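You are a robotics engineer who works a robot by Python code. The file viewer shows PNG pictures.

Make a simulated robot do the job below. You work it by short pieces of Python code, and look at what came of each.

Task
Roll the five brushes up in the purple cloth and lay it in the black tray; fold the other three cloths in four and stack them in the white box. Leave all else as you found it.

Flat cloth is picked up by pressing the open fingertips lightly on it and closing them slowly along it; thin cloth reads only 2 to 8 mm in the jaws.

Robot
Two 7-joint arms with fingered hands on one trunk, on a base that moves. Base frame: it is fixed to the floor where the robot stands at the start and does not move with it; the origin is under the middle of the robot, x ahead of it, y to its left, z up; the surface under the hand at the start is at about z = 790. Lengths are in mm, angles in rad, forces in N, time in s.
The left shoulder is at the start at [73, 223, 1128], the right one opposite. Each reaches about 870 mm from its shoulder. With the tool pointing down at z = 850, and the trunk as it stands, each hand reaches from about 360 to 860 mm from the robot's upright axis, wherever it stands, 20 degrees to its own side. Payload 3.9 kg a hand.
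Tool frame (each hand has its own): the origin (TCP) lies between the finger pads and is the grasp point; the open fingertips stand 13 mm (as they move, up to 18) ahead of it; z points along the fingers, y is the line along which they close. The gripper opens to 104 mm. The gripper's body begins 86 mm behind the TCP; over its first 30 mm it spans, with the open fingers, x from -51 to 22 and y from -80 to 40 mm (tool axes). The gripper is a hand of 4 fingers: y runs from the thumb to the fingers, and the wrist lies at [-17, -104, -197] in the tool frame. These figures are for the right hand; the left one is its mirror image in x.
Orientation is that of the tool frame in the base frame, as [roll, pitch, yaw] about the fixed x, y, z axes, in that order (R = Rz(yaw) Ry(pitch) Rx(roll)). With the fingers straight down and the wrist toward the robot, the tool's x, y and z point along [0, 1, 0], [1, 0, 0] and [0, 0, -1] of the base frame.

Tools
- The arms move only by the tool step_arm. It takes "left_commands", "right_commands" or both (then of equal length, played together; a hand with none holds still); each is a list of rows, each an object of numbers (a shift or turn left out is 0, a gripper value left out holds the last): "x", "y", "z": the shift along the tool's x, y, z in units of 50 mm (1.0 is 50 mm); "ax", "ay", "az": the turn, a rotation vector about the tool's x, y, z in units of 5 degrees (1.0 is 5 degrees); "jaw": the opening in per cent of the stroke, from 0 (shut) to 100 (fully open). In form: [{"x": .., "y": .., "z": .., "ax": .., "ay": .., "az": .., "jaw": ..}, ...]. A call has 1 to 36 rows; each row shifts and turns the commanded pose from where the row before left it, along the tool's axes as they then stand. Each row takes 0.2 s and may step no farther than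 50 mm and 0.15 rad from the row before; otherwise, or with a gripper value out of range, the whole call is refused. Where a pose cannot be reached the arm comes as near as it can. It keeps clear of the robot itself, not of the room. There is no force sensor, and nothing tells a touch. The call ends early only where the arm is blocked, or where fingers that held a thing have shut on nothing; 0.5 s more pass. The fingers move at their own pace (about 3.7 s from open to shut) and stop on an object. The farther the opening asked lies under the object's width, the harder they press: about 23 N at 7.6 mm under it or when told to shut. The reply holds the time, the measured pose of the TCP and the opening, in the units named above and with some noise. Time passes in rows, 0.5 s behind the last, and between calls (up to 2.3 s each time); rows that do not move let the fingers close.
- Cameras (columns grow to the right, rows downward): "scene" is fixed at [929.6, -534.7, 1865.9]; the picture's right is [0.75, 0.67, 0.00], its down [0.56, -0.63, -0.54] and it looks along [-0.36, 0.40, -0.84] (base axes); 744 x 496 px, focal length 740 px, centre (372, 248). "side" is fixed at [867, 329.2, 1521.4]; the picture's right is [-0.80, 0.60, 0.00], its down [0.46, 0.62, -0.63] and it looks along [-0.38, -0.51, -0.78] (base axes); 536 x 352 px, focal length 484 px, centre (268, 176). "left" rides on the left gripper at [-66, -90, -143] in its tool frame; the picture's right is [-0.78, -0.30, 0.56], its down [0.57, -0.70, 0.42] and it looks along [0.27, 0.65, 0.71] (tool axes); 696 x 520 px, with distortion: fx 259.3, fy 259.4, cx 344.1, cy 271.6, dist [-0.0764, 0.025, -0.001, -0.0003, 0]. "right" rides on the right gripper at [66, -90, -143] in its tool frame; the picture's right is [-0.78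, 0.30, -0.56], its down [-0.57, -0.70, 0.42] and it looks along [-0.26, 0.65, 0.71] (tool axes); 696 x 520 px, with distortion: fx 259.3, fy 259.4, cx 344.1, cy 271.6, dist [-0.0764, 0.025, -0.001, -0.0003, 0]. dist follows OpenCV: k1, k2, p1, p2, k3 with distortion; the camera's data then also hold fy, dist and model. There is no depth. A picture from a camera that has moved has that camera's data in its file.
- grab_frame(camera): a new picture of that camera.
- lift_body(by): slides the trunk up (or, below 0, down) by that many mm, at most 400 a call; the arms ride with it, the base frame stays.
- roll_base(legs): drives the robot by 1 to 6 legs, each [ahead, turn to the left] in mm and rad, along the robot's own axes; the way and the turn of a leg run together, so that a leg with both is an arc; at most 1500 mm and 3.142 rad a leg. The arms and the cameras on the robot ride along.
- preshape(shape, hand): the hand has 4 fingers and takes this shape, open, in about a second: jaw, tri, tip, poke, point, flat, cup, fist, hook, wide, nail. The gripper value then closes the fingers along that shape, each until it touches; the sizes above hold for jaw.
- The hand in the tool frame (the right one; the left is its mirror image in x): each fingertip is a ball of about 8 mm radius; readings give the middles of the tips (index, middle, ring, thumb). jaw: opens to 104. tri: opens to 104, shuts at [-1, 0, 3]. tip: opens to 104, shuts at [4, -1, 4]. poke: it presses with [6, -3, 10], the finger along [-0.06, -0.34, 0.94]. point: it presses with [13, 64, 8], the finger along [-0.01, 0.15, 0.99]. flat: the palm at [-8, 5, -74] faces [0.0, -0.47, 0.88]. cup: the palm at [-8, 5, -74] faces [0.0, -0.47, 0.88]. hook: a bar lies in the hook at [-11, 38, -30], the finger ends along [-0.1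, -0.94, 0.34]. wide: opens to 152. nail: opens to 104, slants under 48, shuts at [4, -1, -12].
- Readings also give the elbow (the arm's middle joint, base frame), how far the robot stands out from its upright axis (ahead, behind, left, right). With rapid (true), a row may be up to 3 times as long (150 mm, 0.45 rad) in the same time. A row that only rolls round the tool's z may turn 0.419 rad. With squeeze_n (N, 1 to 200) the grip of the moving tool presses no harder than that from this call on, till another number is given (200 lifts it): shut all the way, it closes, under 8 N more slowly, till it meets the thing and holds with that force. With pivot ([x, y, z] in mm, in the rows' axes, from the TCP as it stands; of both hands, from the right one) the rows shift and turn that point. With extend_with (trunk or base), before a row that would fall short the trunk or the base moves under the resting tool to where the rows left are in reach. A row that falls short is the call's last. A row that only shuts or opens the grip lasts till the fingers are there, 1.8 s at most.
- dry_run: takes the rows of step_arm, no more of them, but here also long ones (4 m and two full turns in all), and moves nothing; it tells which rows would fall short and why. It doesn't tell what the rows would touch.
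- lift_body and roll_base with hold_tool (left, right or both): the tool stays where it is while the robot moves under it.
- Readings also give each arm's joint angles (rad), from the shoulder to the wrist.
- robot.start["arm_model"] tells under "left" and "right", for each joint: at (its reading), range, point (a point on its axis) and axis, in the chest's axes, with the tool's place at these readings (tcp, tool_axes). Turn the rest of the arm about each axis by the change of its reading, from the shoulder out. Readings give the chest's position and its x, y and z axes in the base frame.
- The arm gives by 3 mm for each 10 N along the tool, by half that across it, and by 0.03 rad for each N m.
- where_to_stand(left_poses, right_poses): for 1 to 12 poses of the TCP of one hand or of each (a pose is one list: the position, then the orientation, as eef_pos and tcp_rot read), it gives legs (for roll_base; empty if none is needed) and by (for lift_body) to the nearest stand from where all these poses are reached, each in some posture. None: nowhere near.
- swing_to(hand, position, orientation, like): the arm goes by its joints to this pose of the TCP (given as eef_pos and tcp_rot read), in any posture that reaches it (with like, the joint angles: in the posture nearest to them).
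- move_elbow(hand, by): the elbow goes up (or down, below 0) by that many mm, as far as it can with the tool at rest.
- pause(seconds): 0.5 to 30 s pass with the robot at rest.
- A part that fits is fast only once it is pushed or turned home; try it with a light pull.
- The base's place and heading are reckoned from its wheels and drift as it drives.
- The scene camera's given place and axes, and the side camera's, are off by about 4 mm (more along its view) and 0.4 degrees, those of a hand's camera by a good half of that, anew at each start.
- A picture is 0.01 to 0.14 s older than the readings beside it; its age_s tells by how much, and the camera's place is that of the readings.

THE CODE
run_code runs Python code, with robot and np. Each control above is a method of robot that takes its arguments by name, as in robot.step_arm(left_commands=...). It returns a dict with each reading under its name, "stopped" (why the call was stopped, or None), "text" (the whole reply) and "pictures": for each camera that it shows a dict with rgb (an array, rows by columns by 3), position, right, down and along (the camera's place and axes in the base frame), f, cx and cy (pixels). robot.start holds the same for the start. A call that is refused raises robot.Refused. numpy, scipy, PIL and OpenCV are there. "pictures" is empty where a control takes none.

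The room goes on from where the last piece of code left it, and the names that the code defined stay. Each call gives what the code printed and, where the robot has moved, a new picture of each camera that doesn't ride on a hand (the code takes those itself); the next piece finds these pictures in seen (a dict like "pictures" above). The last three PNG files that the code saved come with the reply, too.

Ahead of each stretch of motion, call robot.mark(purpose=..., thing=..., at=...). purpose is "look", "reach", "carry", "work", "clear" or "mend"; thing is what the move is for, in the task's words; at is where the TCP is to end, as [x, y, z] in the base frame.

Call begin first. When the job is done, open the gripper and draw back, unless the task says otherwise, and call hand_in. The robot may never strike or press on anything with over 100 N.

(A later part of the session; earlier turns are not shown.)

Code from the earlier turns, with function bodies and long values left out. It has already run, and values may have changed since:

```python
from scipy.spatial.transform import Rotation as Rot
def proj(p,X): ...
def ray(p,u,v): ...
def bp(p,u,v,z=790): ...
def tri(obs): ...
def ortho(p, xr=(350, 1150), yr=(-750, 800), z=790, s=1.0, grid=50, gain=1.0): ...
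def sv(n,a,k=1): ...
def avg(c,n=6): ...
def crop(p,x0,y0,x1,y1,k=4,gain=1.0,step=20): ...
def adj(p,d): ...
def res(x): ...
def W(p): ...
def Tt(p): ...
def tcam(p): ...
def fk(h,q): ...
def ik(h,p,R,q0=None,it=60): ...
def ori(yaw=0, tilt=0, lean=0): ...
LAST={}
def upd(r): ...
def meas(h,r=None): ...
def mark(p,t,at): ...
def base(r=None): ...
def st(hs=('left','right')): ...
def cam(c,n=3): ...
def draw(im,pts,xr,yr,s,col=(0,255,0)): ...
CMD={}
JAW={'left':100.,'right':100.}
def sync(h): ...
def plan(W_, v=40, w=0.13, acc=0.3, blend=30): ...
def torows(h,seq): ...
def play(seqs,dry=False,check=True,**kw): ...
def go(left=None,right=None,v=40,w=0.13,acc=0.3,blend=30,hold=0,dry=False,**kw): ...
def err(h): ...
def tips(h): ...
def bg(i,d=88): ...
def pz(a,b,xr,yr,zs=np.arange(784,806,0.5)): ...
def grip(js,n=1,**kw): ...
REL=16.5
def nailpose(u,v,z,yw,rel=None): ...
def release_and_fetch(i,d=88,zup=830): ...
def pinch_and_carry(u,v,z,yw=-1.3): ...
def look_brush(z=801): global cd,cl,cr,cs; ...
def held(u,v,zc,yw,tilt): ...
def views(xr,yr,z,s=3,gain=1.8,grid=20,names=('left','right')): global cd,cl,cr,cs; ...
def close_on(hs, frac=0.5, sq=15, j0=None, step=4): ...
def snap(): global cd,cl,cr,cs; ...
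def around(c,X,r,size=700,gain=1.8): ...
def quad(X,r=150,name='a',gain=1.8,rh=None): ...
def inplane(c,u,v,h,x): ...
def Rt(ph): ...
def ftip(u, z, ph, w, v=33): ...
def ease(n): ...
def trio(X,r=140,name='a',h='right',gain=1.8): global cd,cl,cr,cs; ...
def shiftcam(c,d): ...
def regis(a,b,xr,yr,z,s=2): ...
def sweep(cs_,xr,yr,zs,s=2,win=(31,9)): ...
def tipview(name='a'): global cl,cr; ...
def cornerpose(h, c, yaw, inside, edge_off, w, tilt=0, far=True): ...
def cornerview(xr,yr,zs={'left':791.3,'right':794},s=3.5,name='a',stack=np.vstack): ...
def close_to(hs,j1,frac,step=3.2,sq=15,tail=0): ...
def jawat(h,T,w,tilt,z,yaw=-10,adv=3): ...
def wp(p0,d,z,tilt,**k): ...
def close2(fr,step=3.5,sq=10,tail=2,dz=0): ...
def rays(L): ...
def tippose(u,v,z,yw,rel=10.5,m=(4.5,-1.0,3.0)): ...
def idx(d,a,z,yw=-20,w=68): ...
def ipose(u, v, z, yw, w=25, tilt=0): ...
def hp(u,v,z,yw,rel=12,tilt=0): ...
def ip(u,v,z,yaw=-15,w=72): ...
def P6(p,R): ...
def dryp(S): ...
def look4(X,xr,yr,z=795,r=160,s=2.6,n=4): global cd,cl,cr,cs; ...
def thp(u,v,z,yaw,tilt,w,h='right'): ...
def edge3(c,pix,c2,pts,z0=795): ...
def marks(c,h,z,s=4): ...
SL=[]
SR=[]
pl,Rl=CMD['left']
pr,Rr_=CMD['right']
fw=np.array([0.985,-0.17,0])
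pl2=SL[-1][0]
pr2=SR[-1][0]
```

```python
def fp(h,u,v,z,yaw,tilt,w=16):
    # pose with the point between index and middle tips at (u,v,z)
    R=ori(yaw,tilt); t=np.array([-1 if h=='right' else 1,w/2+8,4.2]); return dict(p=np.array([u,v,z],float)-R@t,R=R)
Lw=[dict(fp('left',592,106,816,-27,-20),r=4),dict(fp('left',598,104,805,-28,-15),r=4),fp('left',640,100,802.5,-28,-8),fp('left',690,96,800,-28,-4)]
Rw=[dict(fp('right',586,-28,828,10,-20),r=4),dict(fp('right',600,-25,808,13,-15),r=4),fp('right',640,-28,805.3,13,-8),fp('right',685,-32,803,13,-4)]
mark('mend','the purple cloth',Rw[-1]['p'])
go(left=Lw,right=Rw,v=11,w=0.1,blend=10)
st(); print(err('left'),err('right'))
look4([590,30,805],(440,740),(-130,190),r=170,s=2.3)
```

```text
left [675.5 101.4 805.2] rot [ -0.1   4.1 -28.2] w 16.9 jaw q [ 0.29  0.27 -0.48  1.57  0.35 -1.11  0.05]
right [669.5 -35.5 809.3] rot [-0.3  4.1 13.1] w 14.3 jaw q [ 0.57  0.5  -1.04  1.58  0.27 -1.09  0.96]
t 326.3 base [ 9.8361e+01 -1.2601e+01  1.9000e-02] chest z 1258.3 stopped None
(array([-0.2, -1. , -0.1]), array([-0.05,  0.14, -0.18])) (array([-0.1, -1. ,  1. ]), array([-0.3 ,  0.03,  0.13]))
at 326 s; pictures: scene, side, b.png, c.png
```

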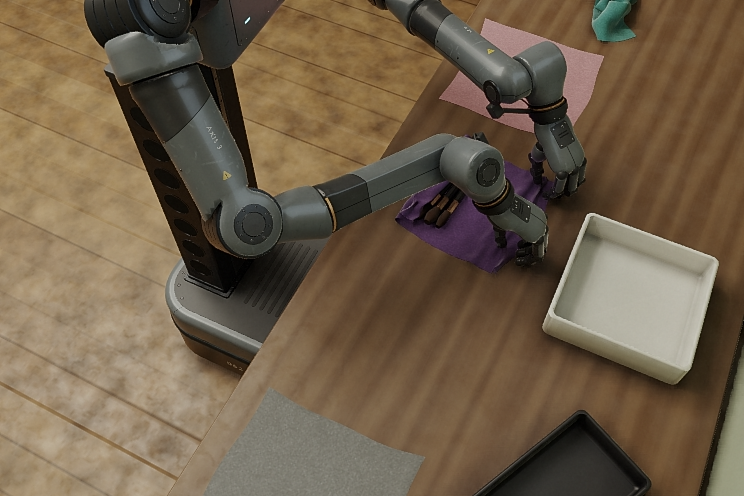

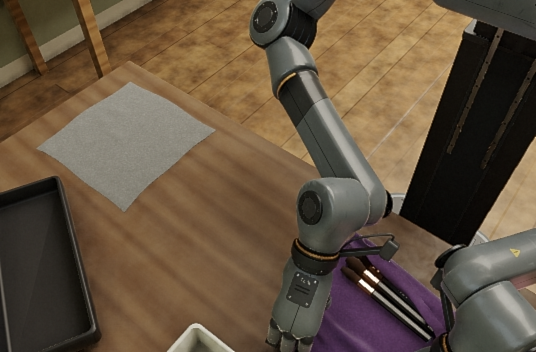

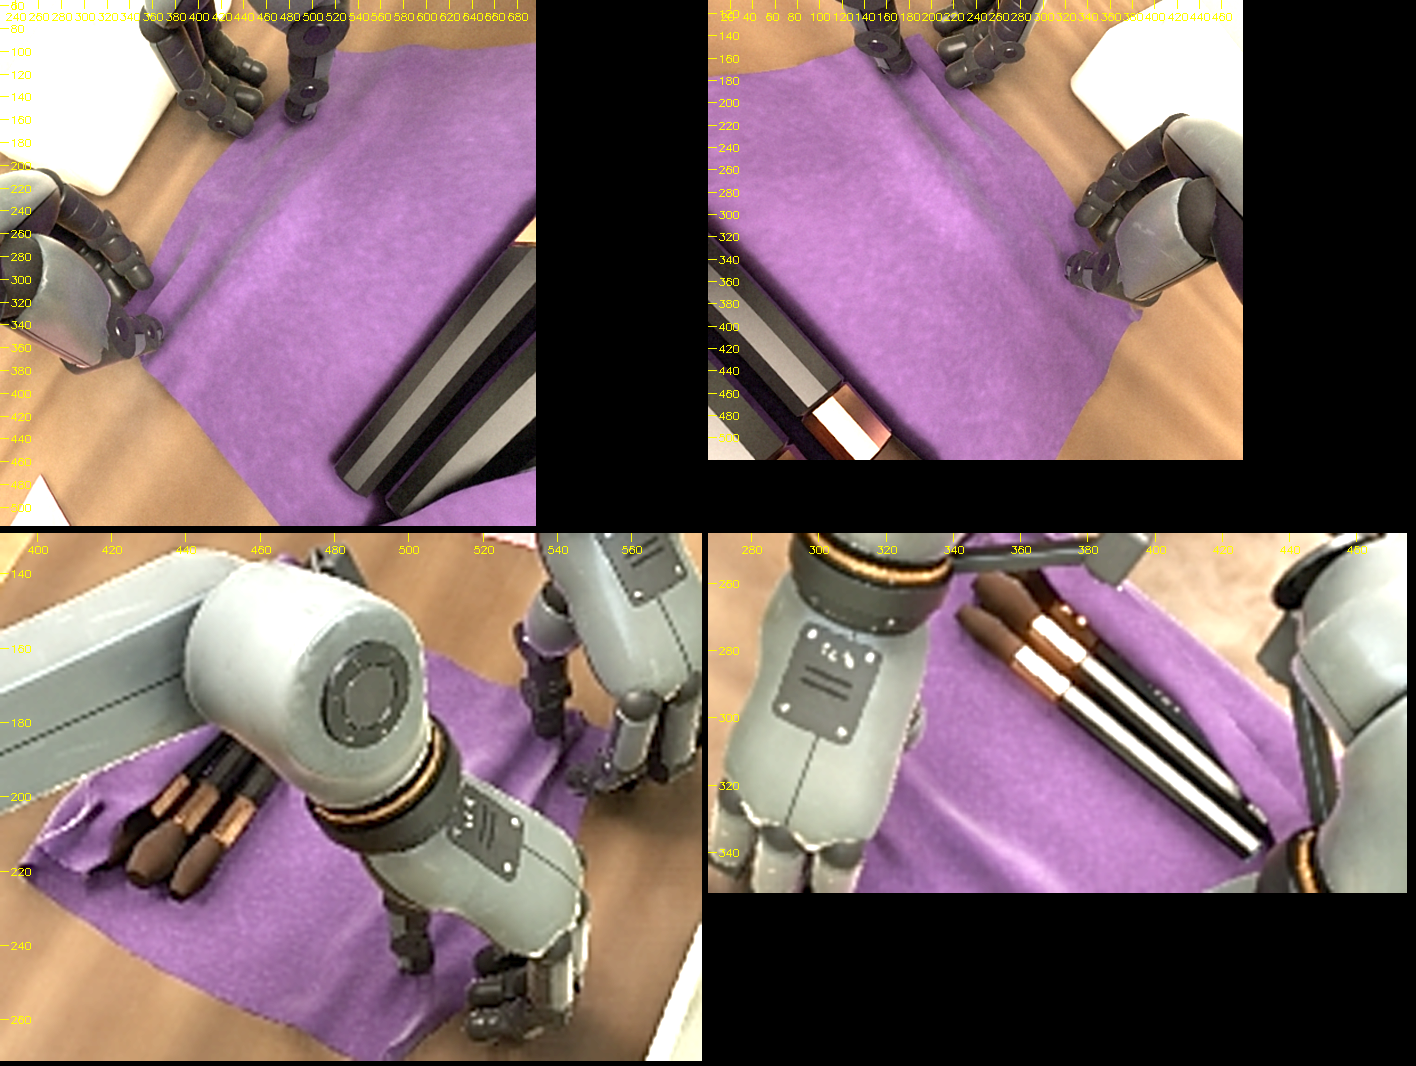

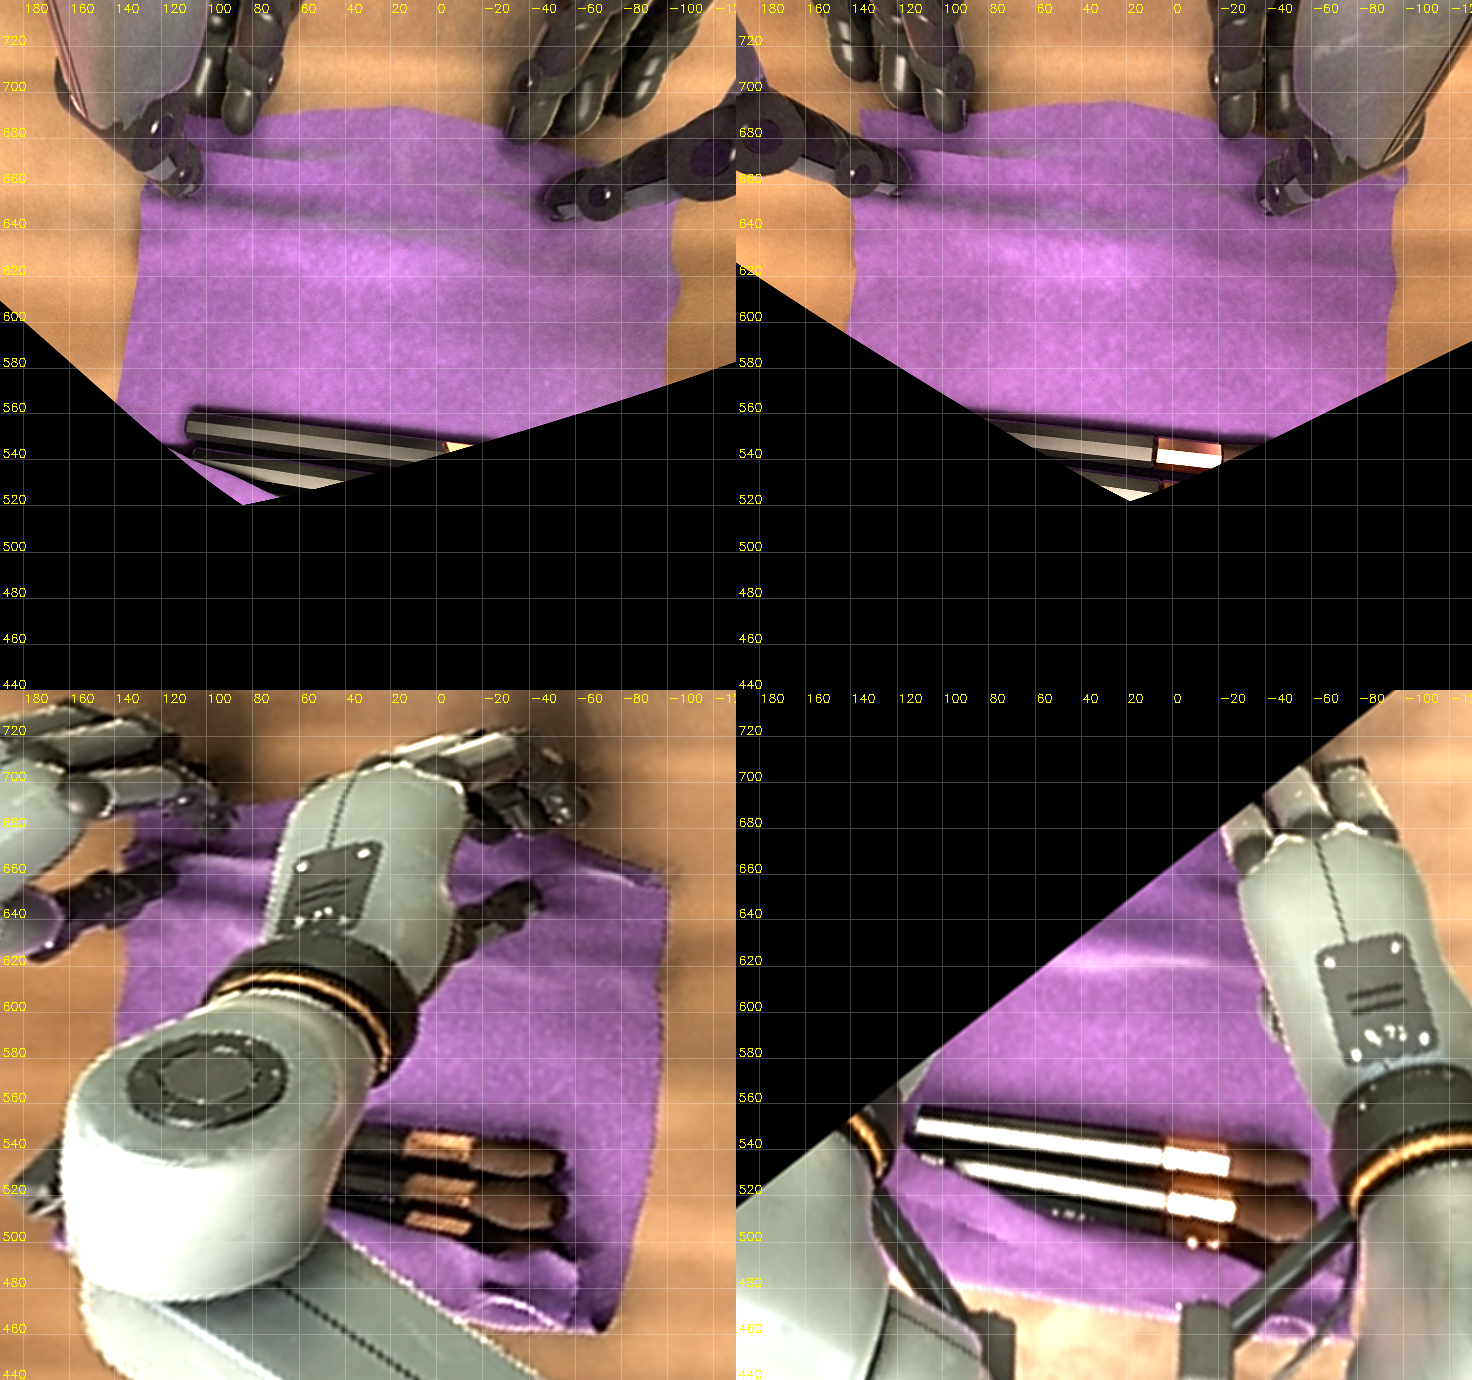

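```python
mark('mend','the five brushes',[560,-62,835])
go(left=[dict(p=[660,115,835],R=ori(-22,-4)),dict(p=[545,150,862],R=ori(-14,0))],right=[dict(p=[655,-45,838],R=ori(5,-2)),dict(p=[585,-70,850],R=ori(-12,0))],v=28,blend=25)
upd(robot.preshape(shape='nail',hand='right')); JAW['right']=100
st()
look4([510,40,812],(440,620),(-110,190),r=130,z=803,s=2.7,n=6)
```

```text
left [544.5 149.5 862.2] rot [ -0.1   0.2 -14.1] w 16.9 jaw q [-0.2   0.34 -0.45  2.18  0.06 -1.23  0.27]
right [584.4 -70.3 850.7] rot [  0.    0.1 -11.8] w 101.0 nail q [ 0.33  0.54 -1.01  1.95 -0.08 -1.5   1.38]
t 329.4 base [ 9.8361e+01 -1.2601e+01  1.9000e-02] chest z 1258.8 stopped None
at 329 s; pictures: scene, side, b.png, c.png
```

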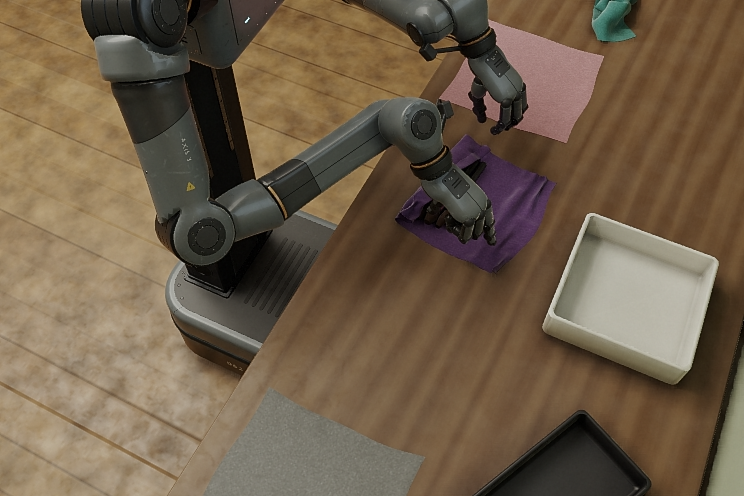

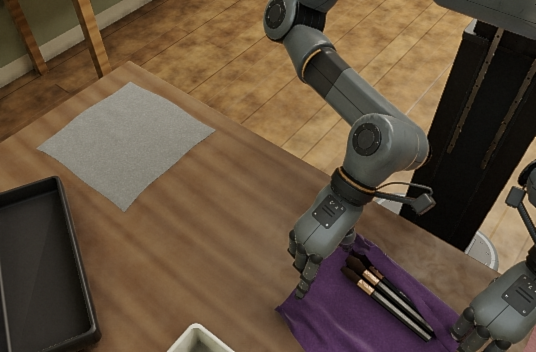

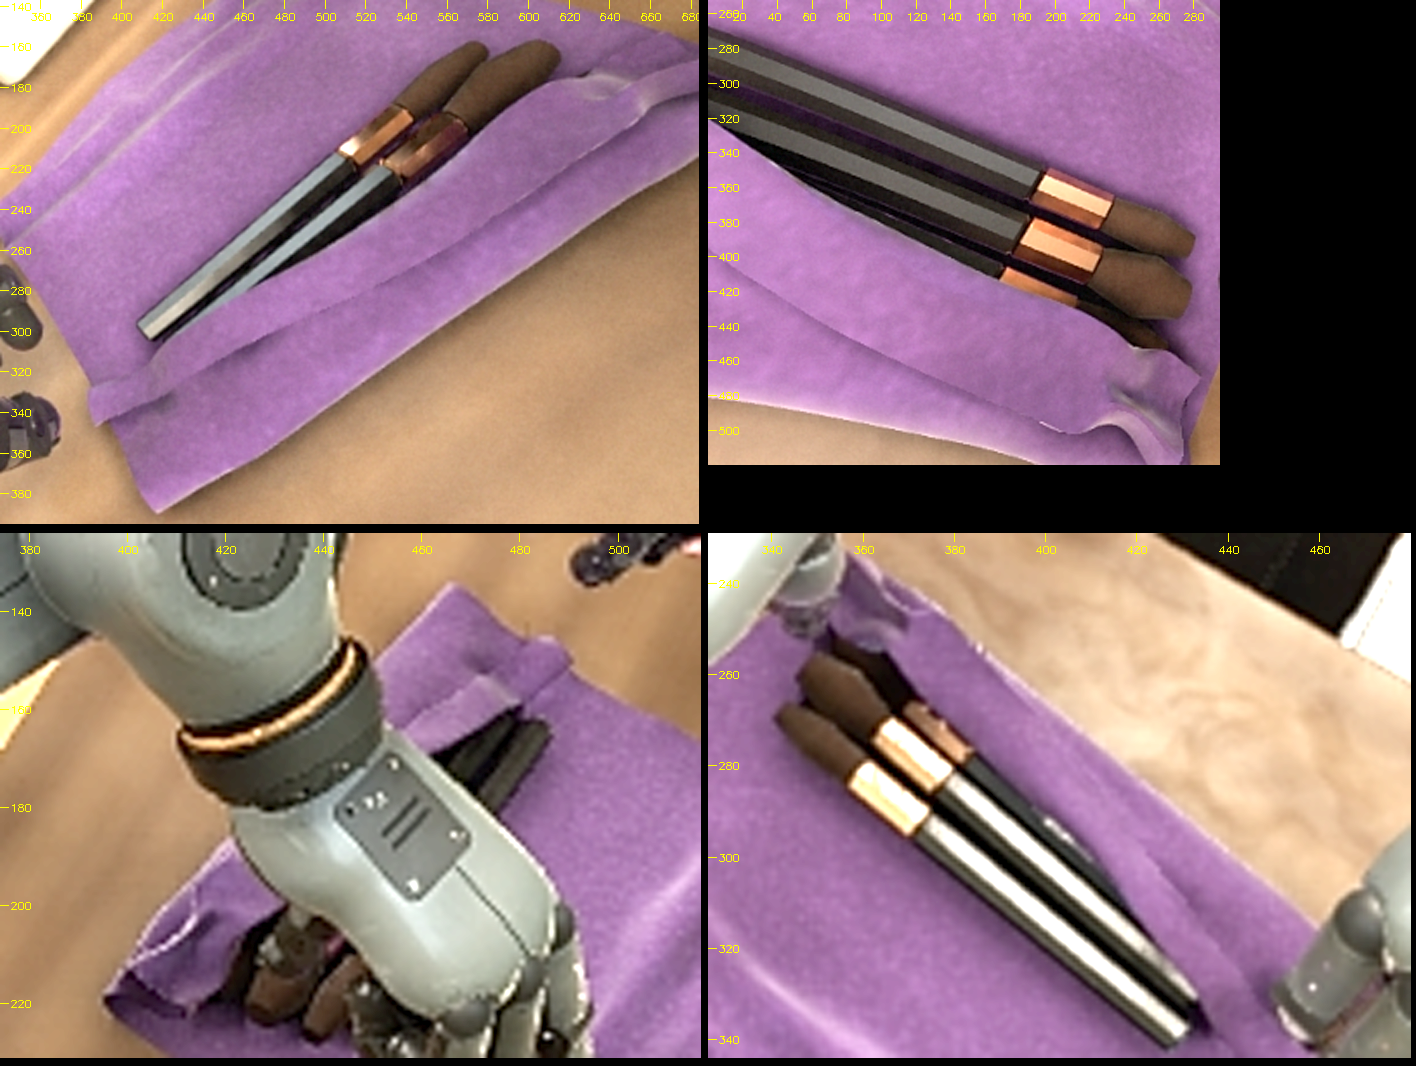

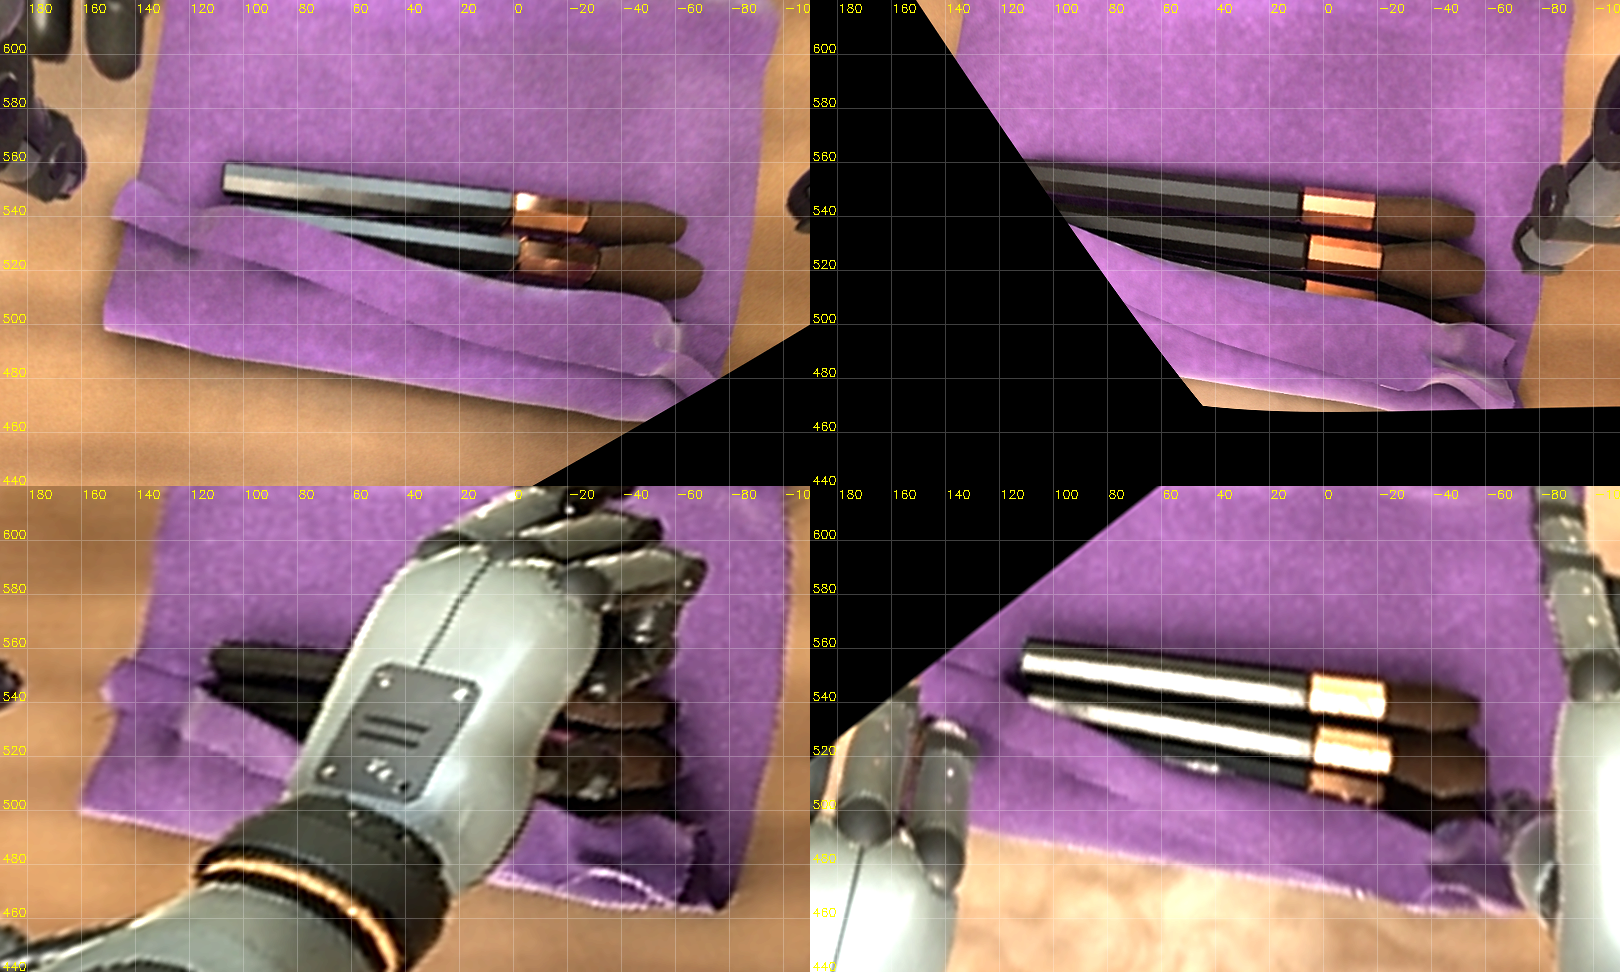

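```python
def tn(u,v,z,yaw=-12,w=101):
    R=ori(yaw); t=np.array([0,-60.3,1.0]); return dict(p=np.array([u,v,z],float)-R@t,R=R)
print(LAST['right_fingertips'])
mark('mend','the purple cloth',fp('left',536,108,816,-14,5,62)['p'])
pr=CMD['right'][0]
Lw=[dict(fp('left',566,110,835,-14,5,62),jaw=60),dict(fp('left',565,108,816,-14,5,62),r=4),dict(fp('left',537,111,816.5,-14,5,62),r=3,v=7),dict(fp('left',545,115,845,-14,5,62),r=15),dict(p=[520,245,865],R=ori(-14,0))]
go(left=Lw,v=22,blend=10)
mark('reach','the five brushes',tn(558,24,804)['p'])
Rw=[dict(tn(536.5,25,830),r=8),dict(tn(536.5,25,815.2),r=1,v=6),dict(tn(542,24,814.5),r=2,v=3.5),dict(tn(546,24,811),r=2,v=4),dict(tn(551,23,806),r=3,v=4),dict(tn(560,22,804.5),r=3,v=5),dict(tn(556,23,818),r=6),dict(nailpose(574,22,812,-8),jaw=23)]
go(right=Rw,v=16,blend=8,hold=9)
st(); print(tips('right').round(1))
look4([530,40,812],(440,640),(-110,190),r=130,z=802,s=2.7)
```

```text
[[12.2, 53.6, 3.5], [-10.5, -3.4, -41.4], [-30.3, -7.1, -51.0], [0.1, -59.2, 2.1]]
left [520.  244.3 864.7] rot [ -0.1   0.  -14.2] w 61.6 jaw q [-0.34  0.54 -0.23  2.28  0.33 -1.13  0.17]
right [574.5  17.1 812.9] rot [  0.    0.1 -24.5] w 22.9 nail q [ 0.4   0.21 -1.12  1.61 -0.2  -1.63  1.64]
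t 339.5 base [ 9.8361e+01 -1.2601e+01  1.9000e-02] chest z 1258.4 stopped None
[[594.9  17.2 824.9]
 [567.6   8.4 859.2]
 [555.9  -7.3 866.3]
 [554.6  25.8 825.5]]
at 340 s; pictures: scene, side, b.png, c.png
```

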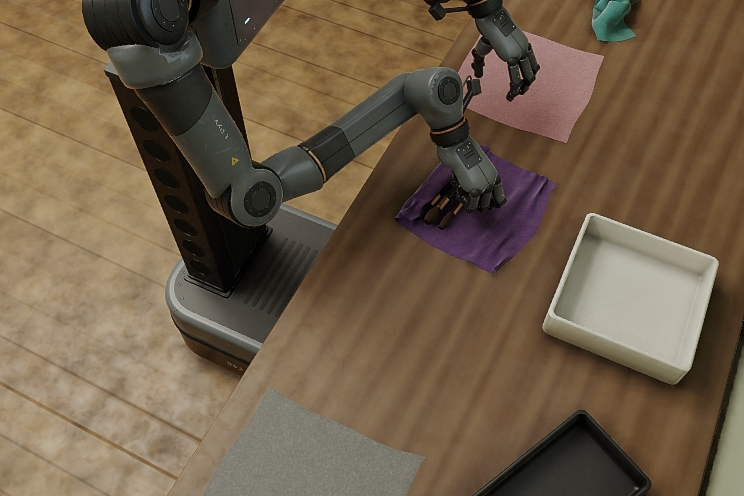

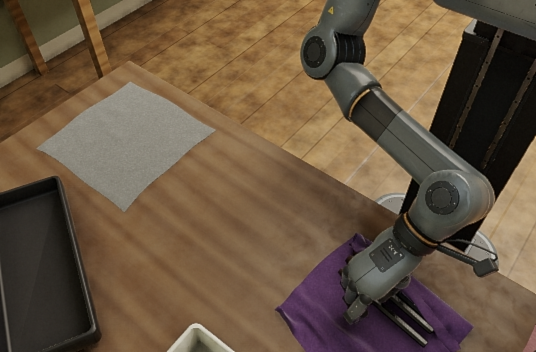

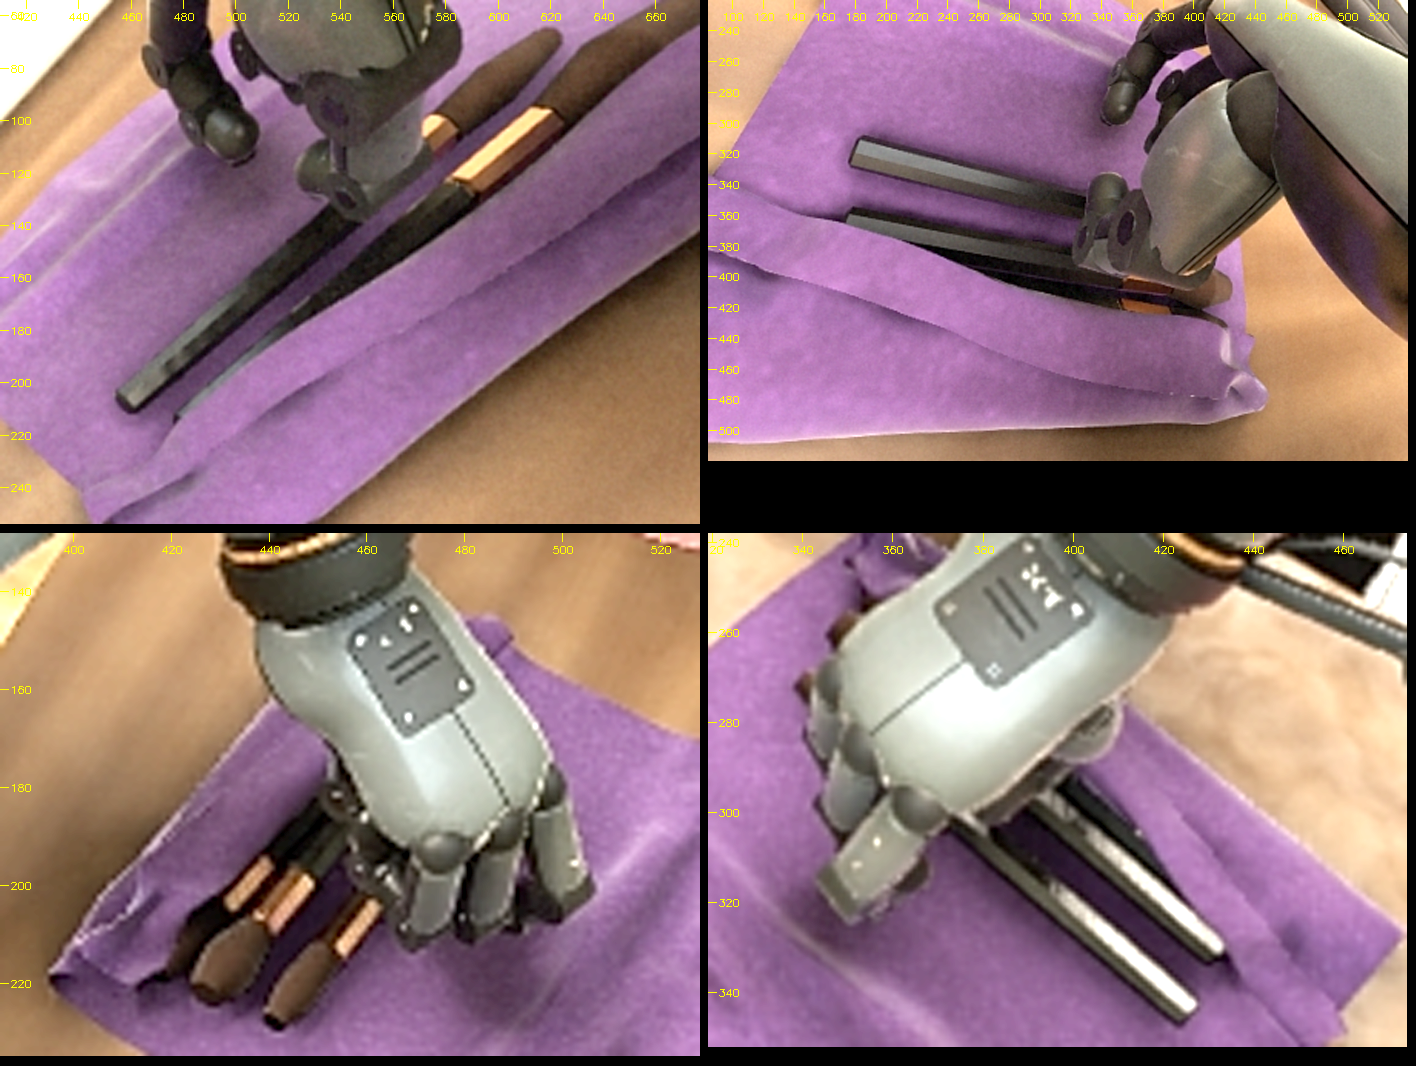

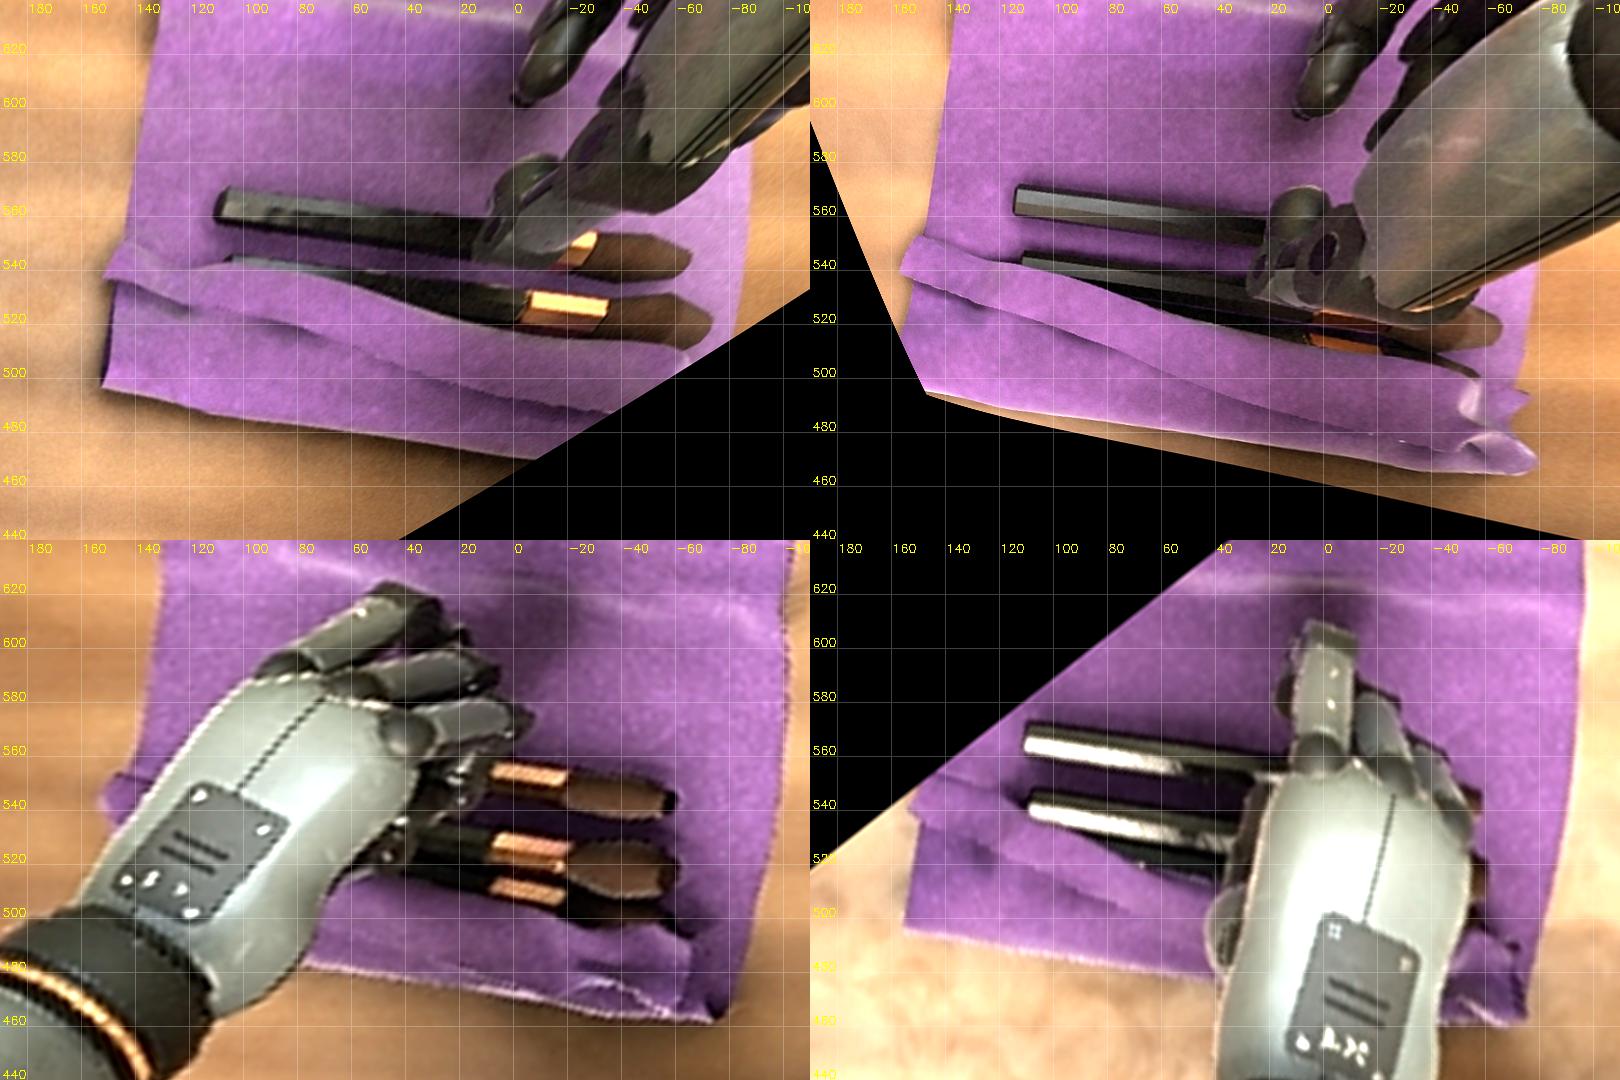

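```python
def nt(u,v,z,yw,tilt):
    R=Rot.from_euler('z',yw,degrees=True).as_matrix()@Rot.from_euler('y',-tilt,degrees=True).as_matrix()@ori(-REL); return dict(p=np.array([u,v,z],float)-R@np.array([0.3,-21.5,-12.6]),R=R)
print(LAST['right_fingertips'])
mark('reach','the five brushes',nailpose(576,25,790.3,-7)['p'])
go(right=[dict(nt(543.5,30,819,-7,-9),r=3),dict(nt(543.5,30,811.5,-7,-11),r=1,v=4),dict(nt(551,29,808,-7,-7),r=2,v=3),dict(nt(558,28,804,-7,-1),v=3)],v=8,w=0.08,blend=3)
print(tips('right').round(1),err('right'))
look4([560,30,805],(460,660),(-110,190),r=110,z=802,s=2.7)
```

```text
[[8.5, 18.5, -12.0], [-10.8, -2.7, -46.3], [-29.9, -6.9, -53.4], [-0.3, -21.7, -12.6]]
[[597.5  20.1 805.9]
 [571.7  10.1 842.2]
 [560.4  -5.9 848.1]
 [558.4  26.8 809.8]] (array([-0.1, -0. ,  4.8]), array([0.18, 0.41, 0.01]))
at 343 s; pictures: scene, side, b.png, c.png
```

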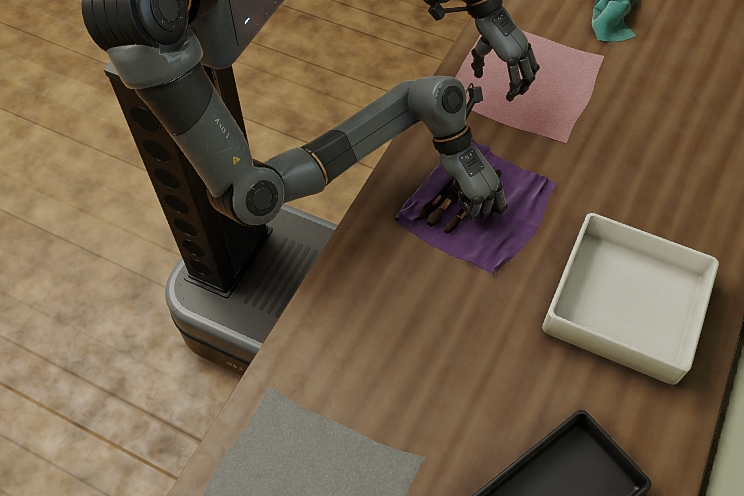

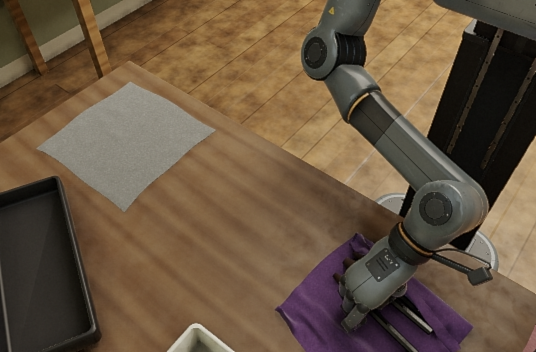

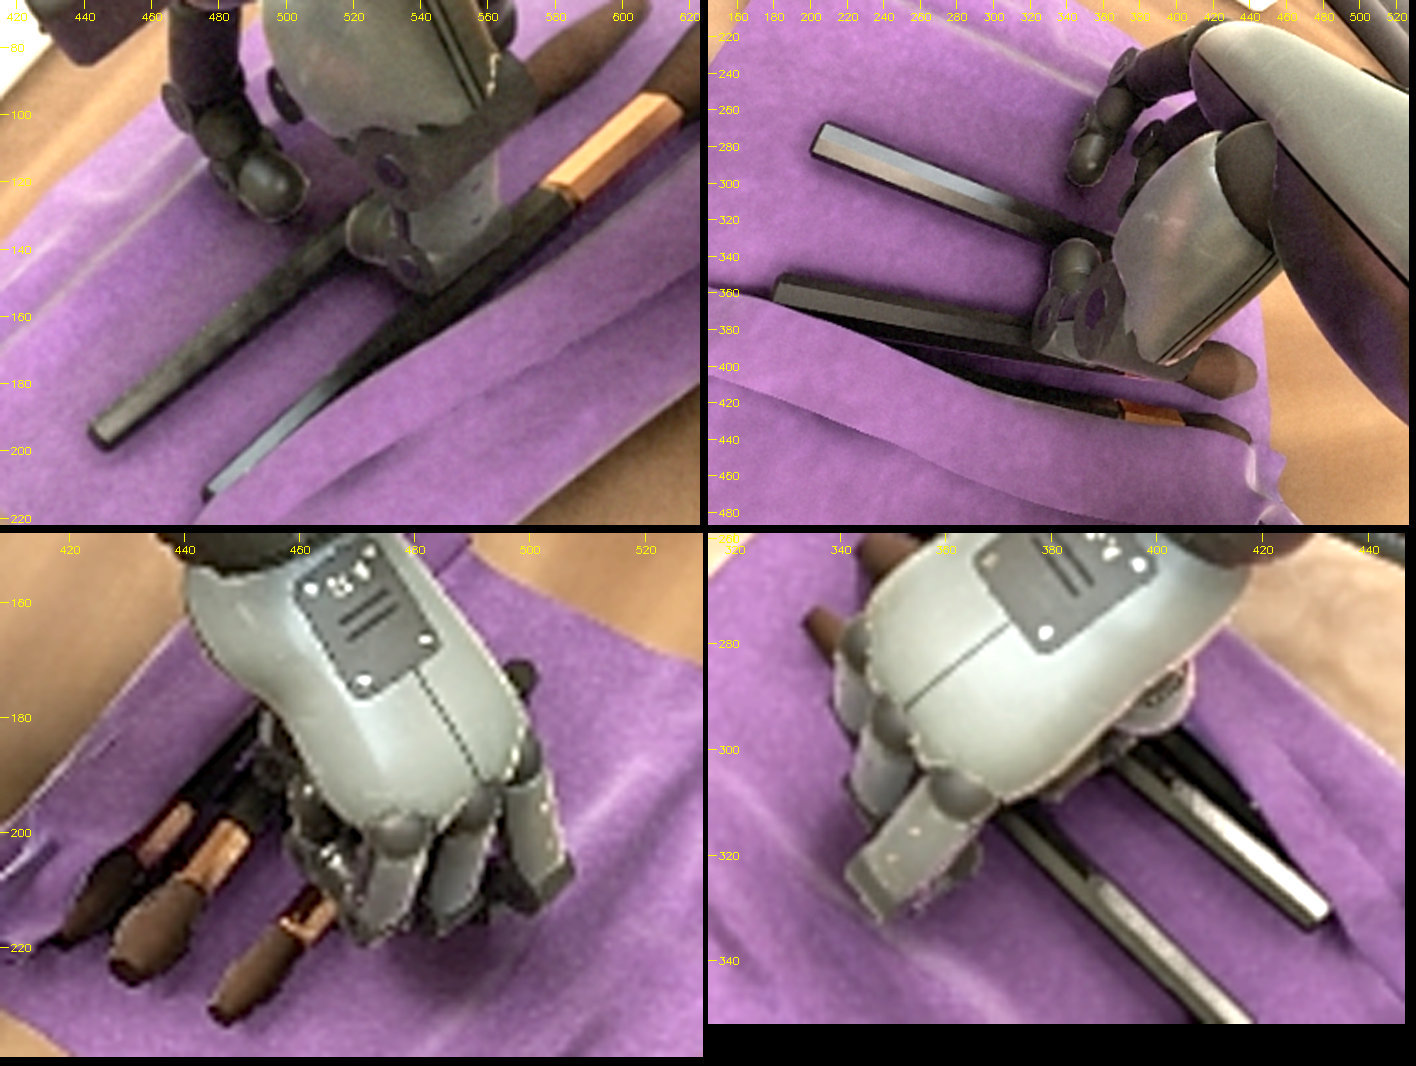

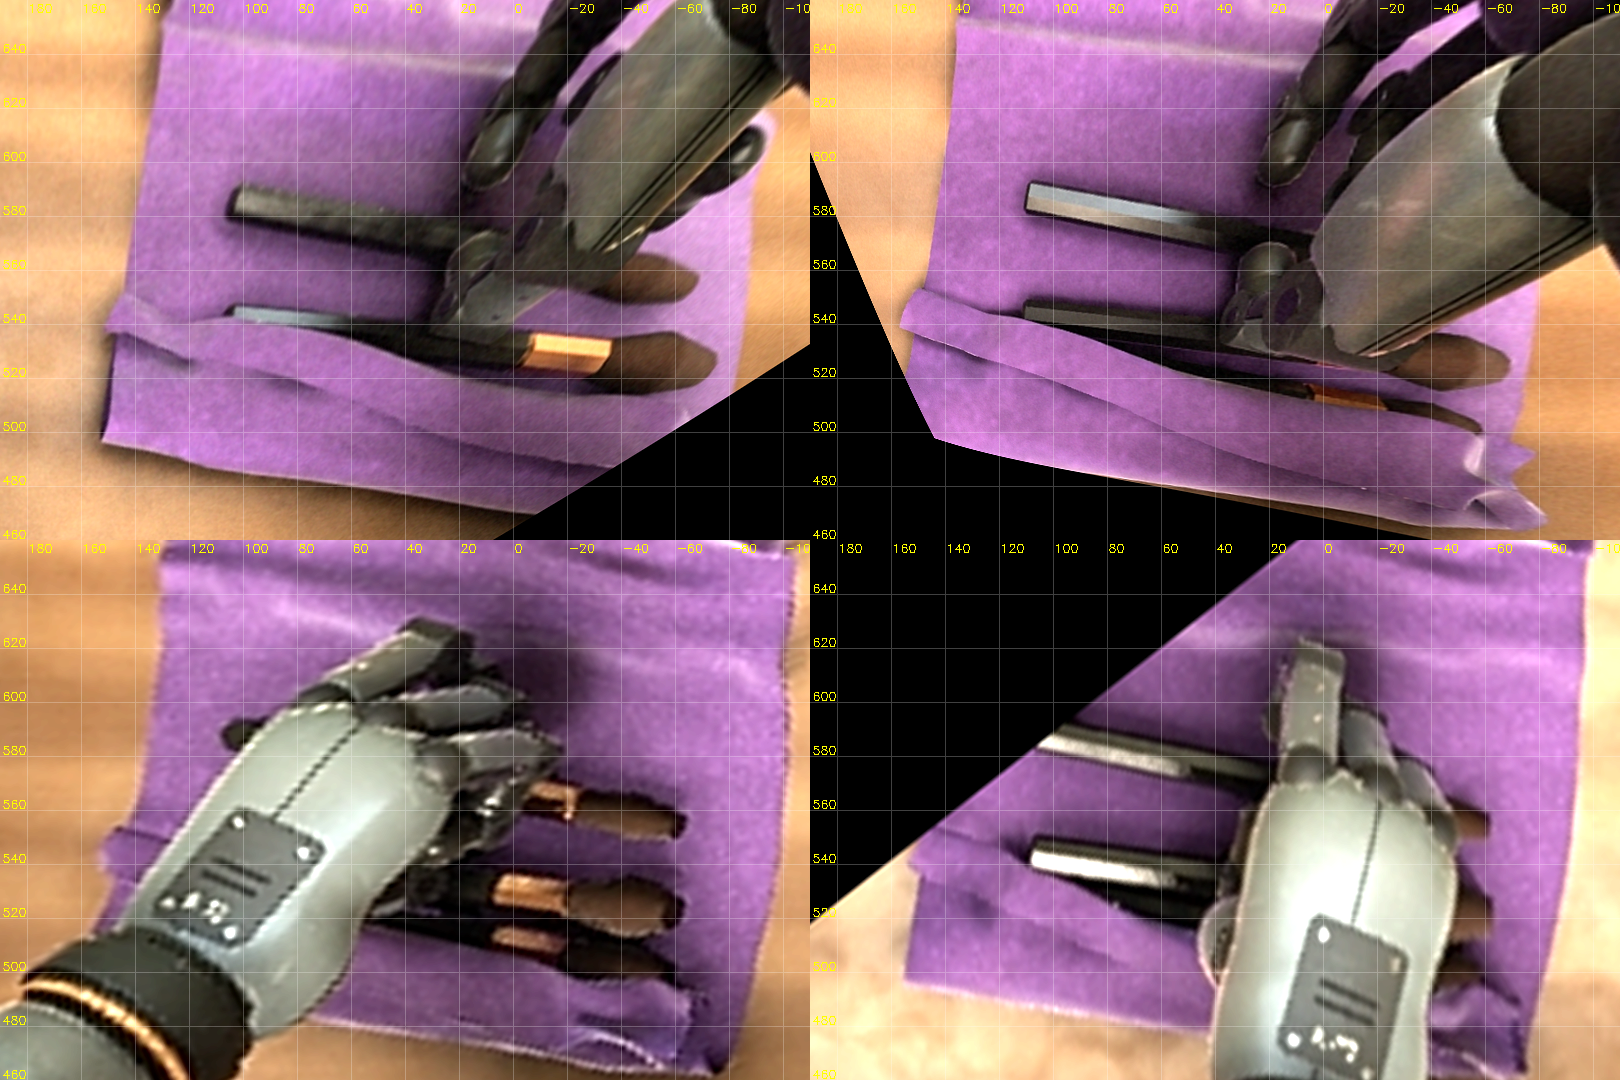

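```python
go(right=[dict(nt(557,28,811,-10.6,-1),r=1),dict(nt(554.5,28.5,808,-10.6,0),r=1),nt(554.5,28.5,803.2,-10.6,0)],v=3.5,w=0.08,blend=1)
print(tips('right').round(1),err('right'))
look4([560,30,805],(460,660),(-110,190),r=90,z=802,s=2.7)
```

```text
[[593.2  19.2 807.3]
 [566.3  10.7 843.2]
 [554.   -4.6 849. ]
 [554.4  27.9 810.4]] (array([-0.4,  0.9,  6.3]), array([0.28, 0.54, 0.24]))
at 344 s; pictures: scene, side, b.png, c.png
```

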